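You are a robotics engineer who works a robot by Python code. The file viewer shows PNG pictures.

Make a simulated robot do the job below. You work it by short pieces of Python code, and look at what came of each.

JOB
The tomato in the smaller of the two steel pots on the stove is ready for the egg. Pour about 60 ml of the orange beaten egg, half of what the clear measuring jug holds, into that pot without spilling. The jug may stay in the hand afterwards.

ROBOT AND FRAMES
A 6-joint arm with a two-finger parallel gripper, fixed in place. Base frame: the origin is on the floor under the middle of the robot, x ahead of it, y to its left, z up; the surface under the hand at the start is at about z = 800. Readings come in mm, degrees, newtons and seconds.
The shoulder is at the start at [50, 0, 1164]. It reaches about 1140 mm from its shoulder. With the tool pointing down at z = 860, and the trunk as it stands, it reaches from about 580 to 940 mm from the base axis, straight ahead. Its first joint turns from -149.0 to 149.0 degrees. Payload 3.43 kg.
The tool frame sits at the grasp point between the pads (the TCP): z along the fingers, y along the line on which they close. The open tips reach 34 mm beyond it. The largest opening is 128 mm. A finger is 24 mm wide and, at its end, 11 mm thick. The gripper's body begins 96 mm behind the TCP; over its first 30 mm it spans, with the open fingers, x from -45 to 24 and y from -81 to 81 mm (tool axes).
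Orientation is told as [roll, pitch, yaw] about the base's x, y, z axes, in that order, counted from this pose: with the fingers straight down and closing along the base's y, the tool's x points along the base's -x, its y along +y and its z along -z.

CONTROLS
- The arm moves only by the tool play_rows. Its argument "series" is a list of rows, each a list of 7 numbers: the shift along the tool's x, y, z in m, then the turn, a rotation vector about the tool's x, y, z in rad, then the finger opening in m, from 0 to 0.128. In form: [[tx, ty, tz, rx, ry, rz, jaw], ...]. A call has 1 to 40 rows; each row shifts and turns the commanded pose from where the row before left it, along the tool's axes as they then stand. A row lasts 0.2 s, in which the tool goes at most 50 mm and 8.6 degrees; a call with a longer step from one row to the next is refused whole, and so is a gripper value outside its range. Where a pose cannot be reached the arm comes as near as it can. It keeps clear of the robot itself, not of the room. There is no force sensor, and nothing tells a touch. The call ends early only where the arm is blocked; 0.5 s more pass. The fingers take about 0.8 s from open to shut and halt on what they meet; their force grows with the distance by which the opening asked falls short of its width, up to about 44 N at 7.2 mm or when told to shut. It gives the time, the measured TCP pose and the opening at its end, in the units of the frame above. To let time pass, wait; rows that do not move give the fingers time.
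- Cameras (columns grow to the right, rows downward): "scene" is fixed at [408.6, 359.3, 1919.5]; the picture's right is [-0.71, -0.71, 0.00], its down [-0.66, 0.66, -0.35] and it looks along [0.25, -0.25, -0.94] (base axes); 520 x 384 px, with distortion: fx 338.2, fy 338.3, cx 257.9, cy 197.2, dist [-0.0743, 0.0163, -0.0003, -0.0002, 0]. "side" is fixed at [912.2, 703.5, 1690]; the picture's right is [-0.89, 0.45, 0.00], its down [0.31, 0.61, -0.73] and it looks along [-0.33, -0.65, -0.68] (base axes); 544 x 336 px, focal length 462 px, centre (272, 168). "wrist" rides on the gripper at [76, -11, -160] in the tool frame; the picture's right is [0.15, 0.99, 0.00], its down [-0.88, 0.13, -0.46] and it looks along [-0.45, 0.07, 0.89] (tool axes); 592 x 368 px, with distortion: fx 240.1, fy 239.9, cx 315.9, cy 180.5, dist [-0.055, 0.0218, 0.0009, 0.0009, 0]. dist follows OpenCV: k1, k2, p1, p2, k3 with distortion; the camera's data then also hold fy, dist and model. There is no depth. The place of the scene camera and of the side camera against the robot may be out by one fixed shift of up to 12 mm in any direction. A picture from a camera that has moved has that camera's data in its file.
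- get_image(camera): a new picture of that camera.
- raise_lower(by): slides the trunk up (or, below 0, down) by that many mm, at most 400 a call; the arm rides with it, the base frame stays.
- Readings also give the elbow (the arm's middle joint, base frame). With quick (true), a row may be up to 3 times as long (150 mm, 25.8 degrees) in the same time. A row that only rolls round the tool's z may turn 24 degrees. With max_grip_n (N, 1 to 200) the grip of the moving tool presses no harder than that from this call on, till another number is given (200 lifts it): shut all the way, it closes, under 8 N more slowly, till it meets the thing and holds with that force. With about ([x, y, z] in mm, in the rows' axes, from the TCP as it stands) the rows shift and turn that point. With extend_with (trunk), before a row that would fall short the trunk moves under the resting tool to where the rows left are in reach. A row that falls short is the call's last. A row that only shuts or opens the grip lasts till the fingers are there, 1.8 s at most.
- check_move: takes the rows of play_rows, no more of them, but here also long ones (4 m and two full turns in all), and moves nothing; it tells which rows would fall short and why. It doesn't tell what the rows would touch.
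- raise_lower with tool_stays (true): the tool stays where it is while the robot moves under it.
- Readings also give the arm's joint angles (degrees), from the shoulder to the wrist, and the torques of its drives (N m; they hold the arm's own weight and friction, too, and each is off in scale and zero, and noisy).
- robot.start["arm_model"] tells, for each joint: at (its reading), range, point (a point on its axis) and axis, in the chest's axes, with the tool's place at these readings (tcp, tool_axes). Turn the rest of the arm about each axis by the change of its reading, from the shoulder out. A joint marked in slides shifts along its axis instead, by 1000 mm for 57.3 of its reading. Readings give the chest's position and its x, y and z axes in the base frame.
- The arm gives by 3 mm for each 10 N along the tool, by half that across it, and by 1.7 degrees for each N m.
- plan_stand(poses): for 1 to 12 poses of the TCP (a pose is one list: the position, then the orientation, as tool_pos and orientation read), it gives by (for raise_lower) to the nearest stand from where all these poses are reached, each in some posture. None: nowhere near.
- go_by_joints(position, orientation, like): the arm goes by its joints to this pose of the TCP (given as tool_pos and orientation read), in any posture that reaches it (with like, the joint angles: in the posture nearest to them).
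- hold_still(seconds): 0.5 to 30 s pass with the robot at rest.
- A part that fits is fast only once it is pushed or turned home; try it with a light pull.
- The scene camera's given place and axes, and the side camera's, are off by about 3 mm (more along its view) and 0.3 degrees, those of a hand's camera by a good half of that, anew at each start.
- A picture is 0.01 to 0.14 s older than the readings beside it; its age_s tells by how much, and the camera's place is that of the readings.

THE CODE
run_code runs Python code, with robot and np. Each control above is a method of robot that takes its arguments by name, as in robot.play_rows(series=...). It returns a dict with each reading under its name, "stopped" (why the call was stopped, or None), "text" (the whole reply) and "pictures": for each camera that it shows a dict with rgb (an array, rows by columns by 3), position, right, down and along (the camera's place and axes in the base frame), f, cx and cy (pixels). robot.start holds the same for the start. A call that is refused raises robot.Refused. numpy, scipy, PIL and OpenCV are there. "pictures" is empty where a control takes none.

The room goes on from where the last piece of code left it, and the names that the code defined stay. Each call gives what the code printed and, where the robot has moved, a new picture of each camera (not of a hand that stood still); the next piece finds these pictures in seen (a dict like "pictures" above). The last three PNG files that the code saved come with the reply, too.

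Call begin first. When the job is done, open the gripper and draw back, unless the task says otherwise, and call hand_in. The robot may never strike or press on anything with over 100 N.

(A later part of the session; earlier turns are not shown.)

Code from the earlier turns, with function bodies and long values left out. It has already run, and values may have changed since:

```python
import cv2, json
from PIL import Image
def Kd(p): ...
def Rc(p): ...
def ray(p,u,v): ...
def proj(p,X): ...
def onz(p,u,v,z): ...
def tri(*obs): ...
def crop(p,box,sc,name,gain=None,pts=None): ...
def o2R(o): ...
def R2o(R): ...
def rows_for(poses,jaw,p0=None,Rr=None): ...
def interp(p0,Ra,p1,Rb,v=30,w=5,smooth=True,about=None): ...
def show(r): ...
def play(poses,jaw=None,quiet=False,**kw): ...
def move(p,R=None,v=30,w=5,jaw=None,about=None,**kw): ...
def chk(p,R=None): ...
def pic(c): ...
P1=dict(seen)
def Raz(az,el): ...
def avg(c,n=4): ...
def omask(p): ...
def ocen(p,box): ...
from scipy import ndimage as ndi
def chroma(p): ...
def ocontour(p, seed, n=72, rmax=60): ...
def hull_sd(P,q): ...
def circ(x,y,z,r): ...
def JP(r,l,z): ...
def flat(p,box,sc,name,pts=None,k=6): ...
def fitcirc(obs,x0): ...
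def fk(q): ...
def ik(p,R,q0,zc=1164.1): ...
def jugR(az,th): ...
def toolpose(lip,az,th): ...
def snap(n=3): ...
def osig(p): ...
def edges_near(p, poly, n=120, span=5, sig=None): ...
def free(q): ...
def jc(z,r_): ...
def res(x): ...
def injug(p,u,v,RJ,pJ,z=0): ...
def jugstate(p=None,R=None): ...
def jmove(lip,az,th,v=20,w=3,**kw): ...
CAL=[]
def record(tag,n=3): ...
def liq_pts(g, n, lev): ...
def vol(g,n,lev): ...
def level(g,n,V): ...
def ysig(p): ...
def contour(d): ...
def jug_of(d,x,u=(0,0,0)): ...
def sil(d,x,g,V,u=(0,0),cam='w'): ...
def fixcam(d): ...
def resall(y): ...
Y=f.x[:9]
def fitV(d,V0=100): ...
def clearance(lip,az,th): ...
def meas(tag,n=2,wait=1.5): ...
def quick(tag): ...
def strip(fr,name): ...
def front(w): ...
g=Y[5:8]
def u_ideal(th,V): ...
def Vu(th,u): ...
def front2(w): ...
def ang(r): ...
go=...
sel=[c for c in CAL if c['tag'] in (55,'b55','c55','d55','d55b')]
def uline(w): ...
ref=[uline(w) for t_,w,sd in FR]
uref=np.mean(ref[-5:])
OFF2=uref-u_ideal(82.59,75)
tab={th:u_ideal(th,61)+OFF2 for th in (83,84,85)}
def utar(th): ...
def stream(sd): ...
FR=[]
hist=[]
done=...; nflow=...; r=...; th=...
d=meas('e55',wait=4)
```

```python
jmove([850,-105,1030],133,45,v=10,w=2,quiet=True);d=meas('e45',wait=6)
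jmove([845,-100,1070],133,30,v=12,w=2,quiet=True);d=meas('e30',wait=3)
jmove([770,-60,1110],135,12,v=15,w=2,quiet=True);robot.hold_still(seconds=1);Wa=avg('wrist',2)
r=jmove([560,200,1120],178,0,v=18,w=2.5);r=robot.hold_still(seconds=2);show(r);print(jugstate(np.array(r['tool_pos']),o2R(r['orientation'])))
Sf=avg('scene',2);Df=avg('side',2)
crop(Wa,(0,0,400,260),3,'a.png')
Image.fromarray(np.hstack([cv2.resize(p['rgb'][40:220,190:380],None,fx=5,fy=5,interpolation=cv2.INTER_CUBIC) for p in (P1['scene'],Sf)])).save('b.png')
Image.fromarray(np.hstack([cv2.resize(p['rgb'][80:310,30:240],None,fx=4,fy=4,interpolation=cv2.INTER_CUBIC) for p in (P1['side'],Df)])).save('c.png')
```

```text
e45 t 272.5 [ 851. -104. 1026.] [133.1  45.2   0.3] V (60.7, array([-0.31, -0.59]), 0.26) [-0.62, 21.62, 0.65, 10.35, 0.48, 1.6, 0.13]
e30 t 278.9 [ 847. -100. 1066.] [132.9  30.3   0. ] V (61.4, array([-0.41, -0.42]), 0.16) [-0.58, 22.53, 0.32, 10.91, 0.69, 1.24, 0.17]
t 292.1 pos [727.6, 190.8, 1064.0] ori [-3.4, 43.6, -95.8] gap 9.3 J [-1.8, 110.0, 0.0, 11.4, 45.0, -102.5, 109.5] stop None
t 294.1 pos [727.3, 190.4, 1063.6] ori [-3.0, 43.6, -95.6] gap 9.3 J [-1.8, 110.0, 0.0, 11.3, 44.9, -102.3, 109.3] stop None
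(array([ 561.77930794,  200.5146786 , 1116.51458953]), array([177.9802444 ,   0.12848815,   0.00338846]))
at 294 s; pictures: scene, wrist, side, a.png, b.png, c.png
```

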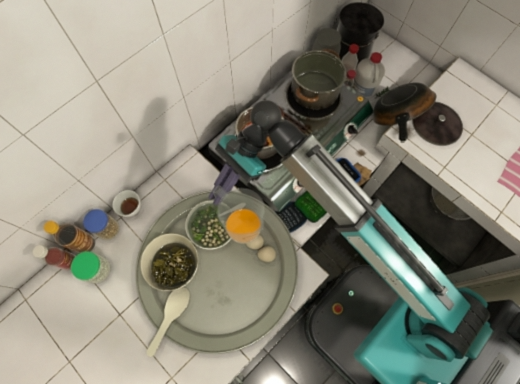

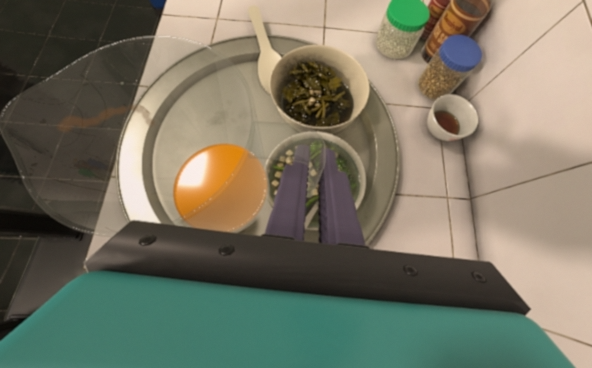

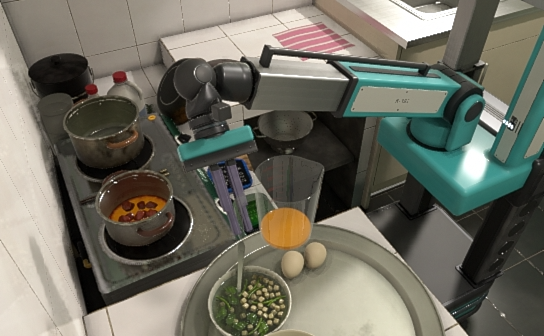

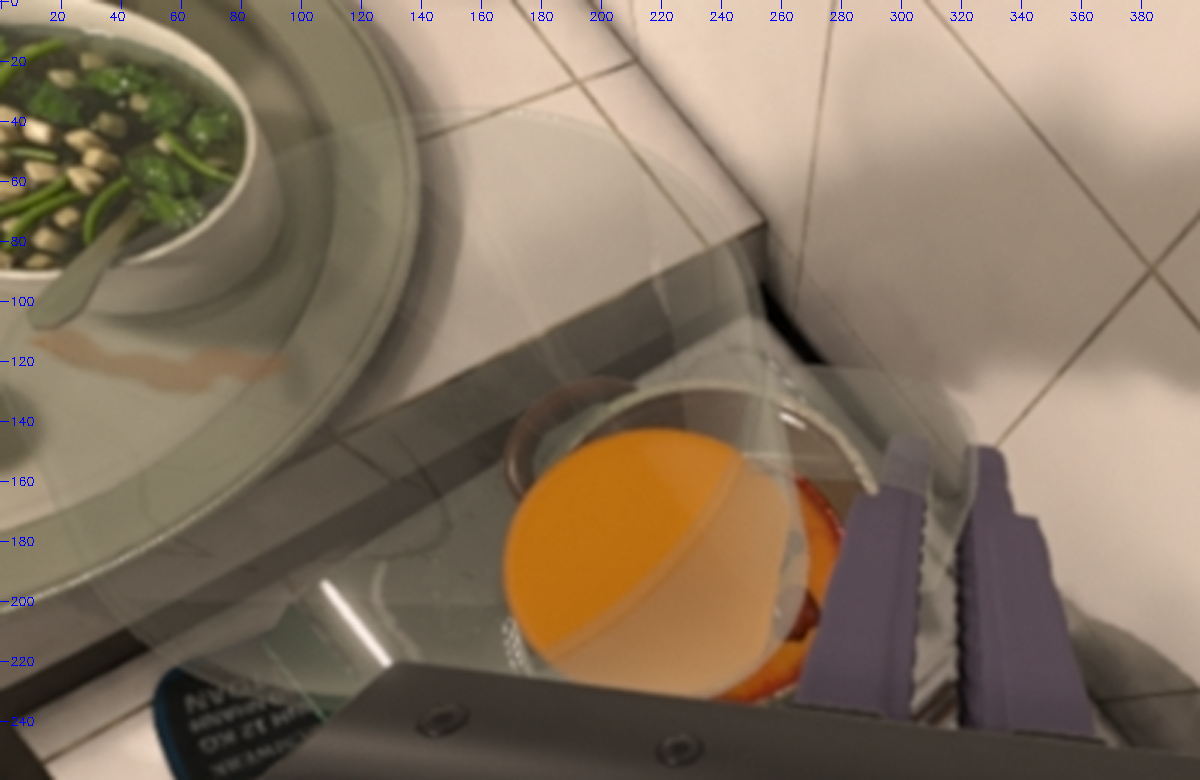

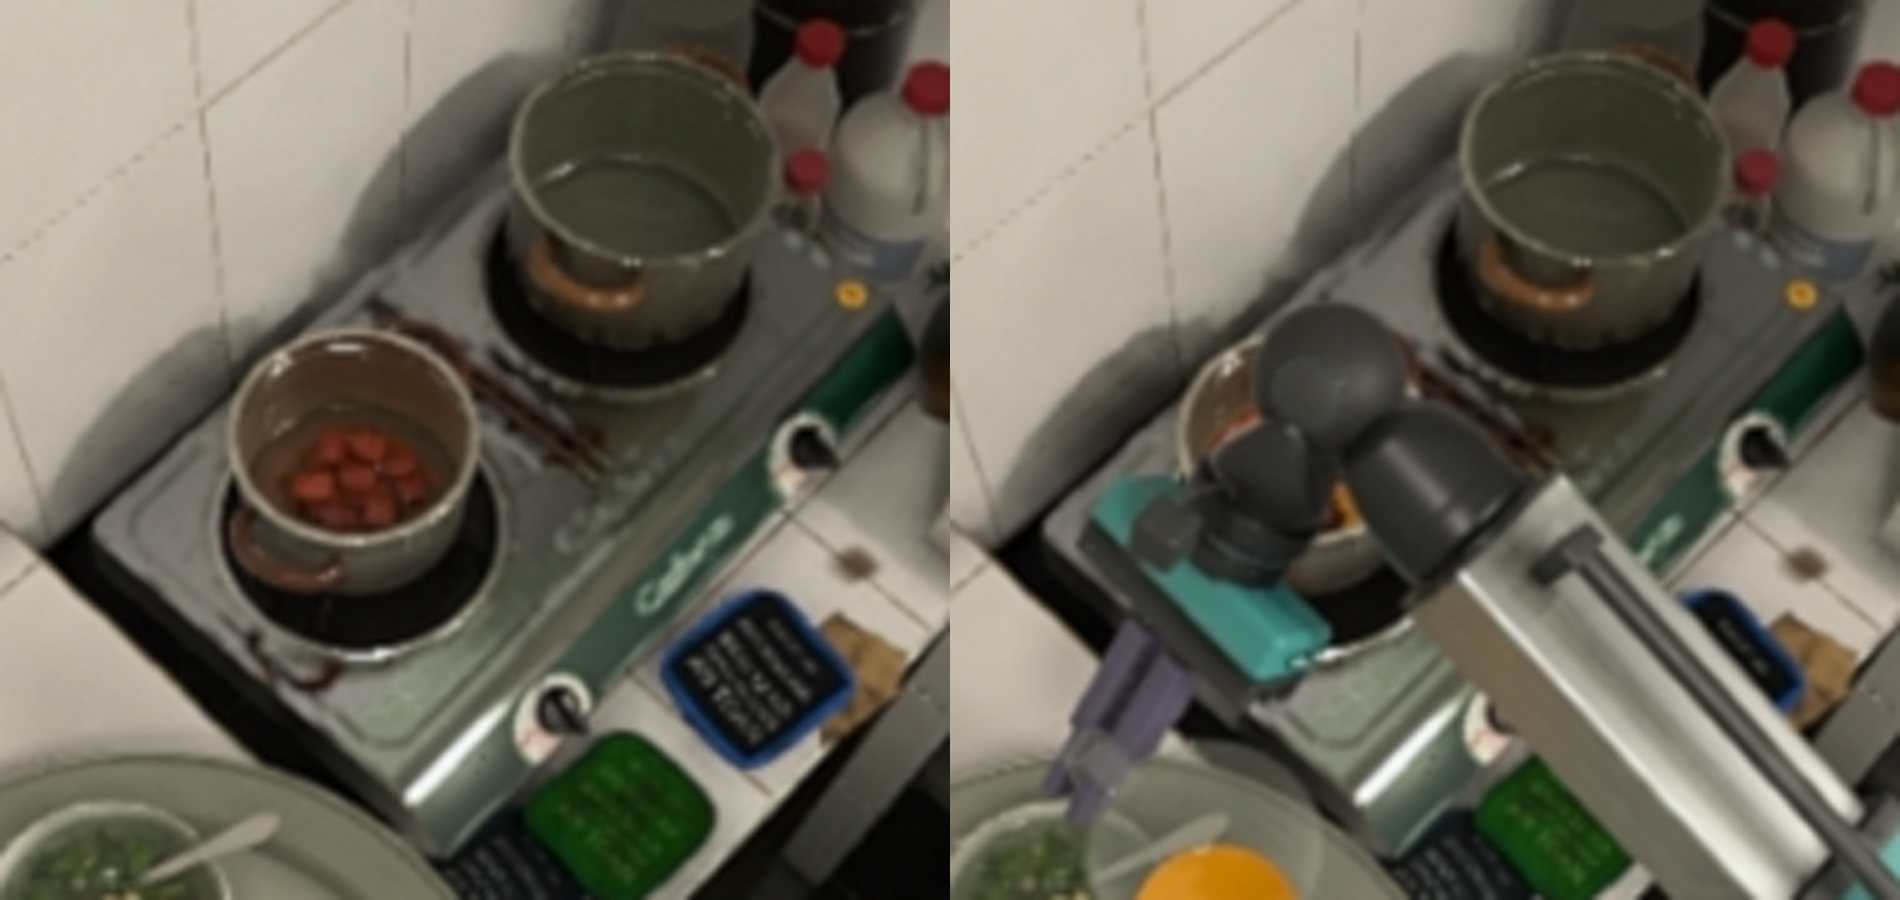

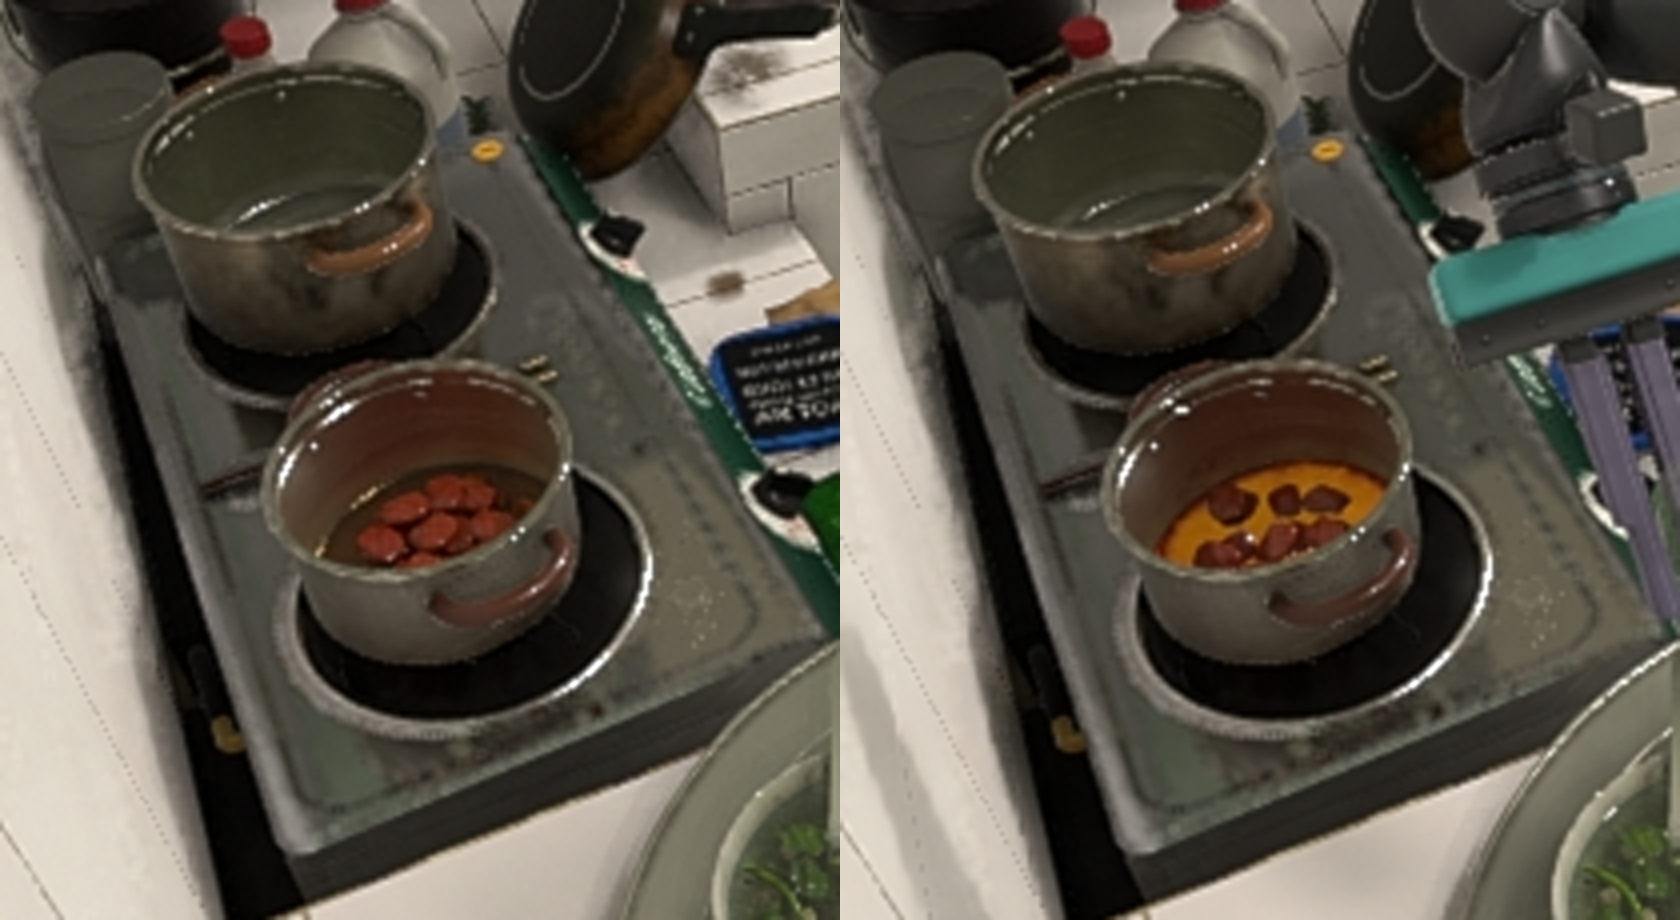

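Request:
hand_in()

```text
Handed in.
```

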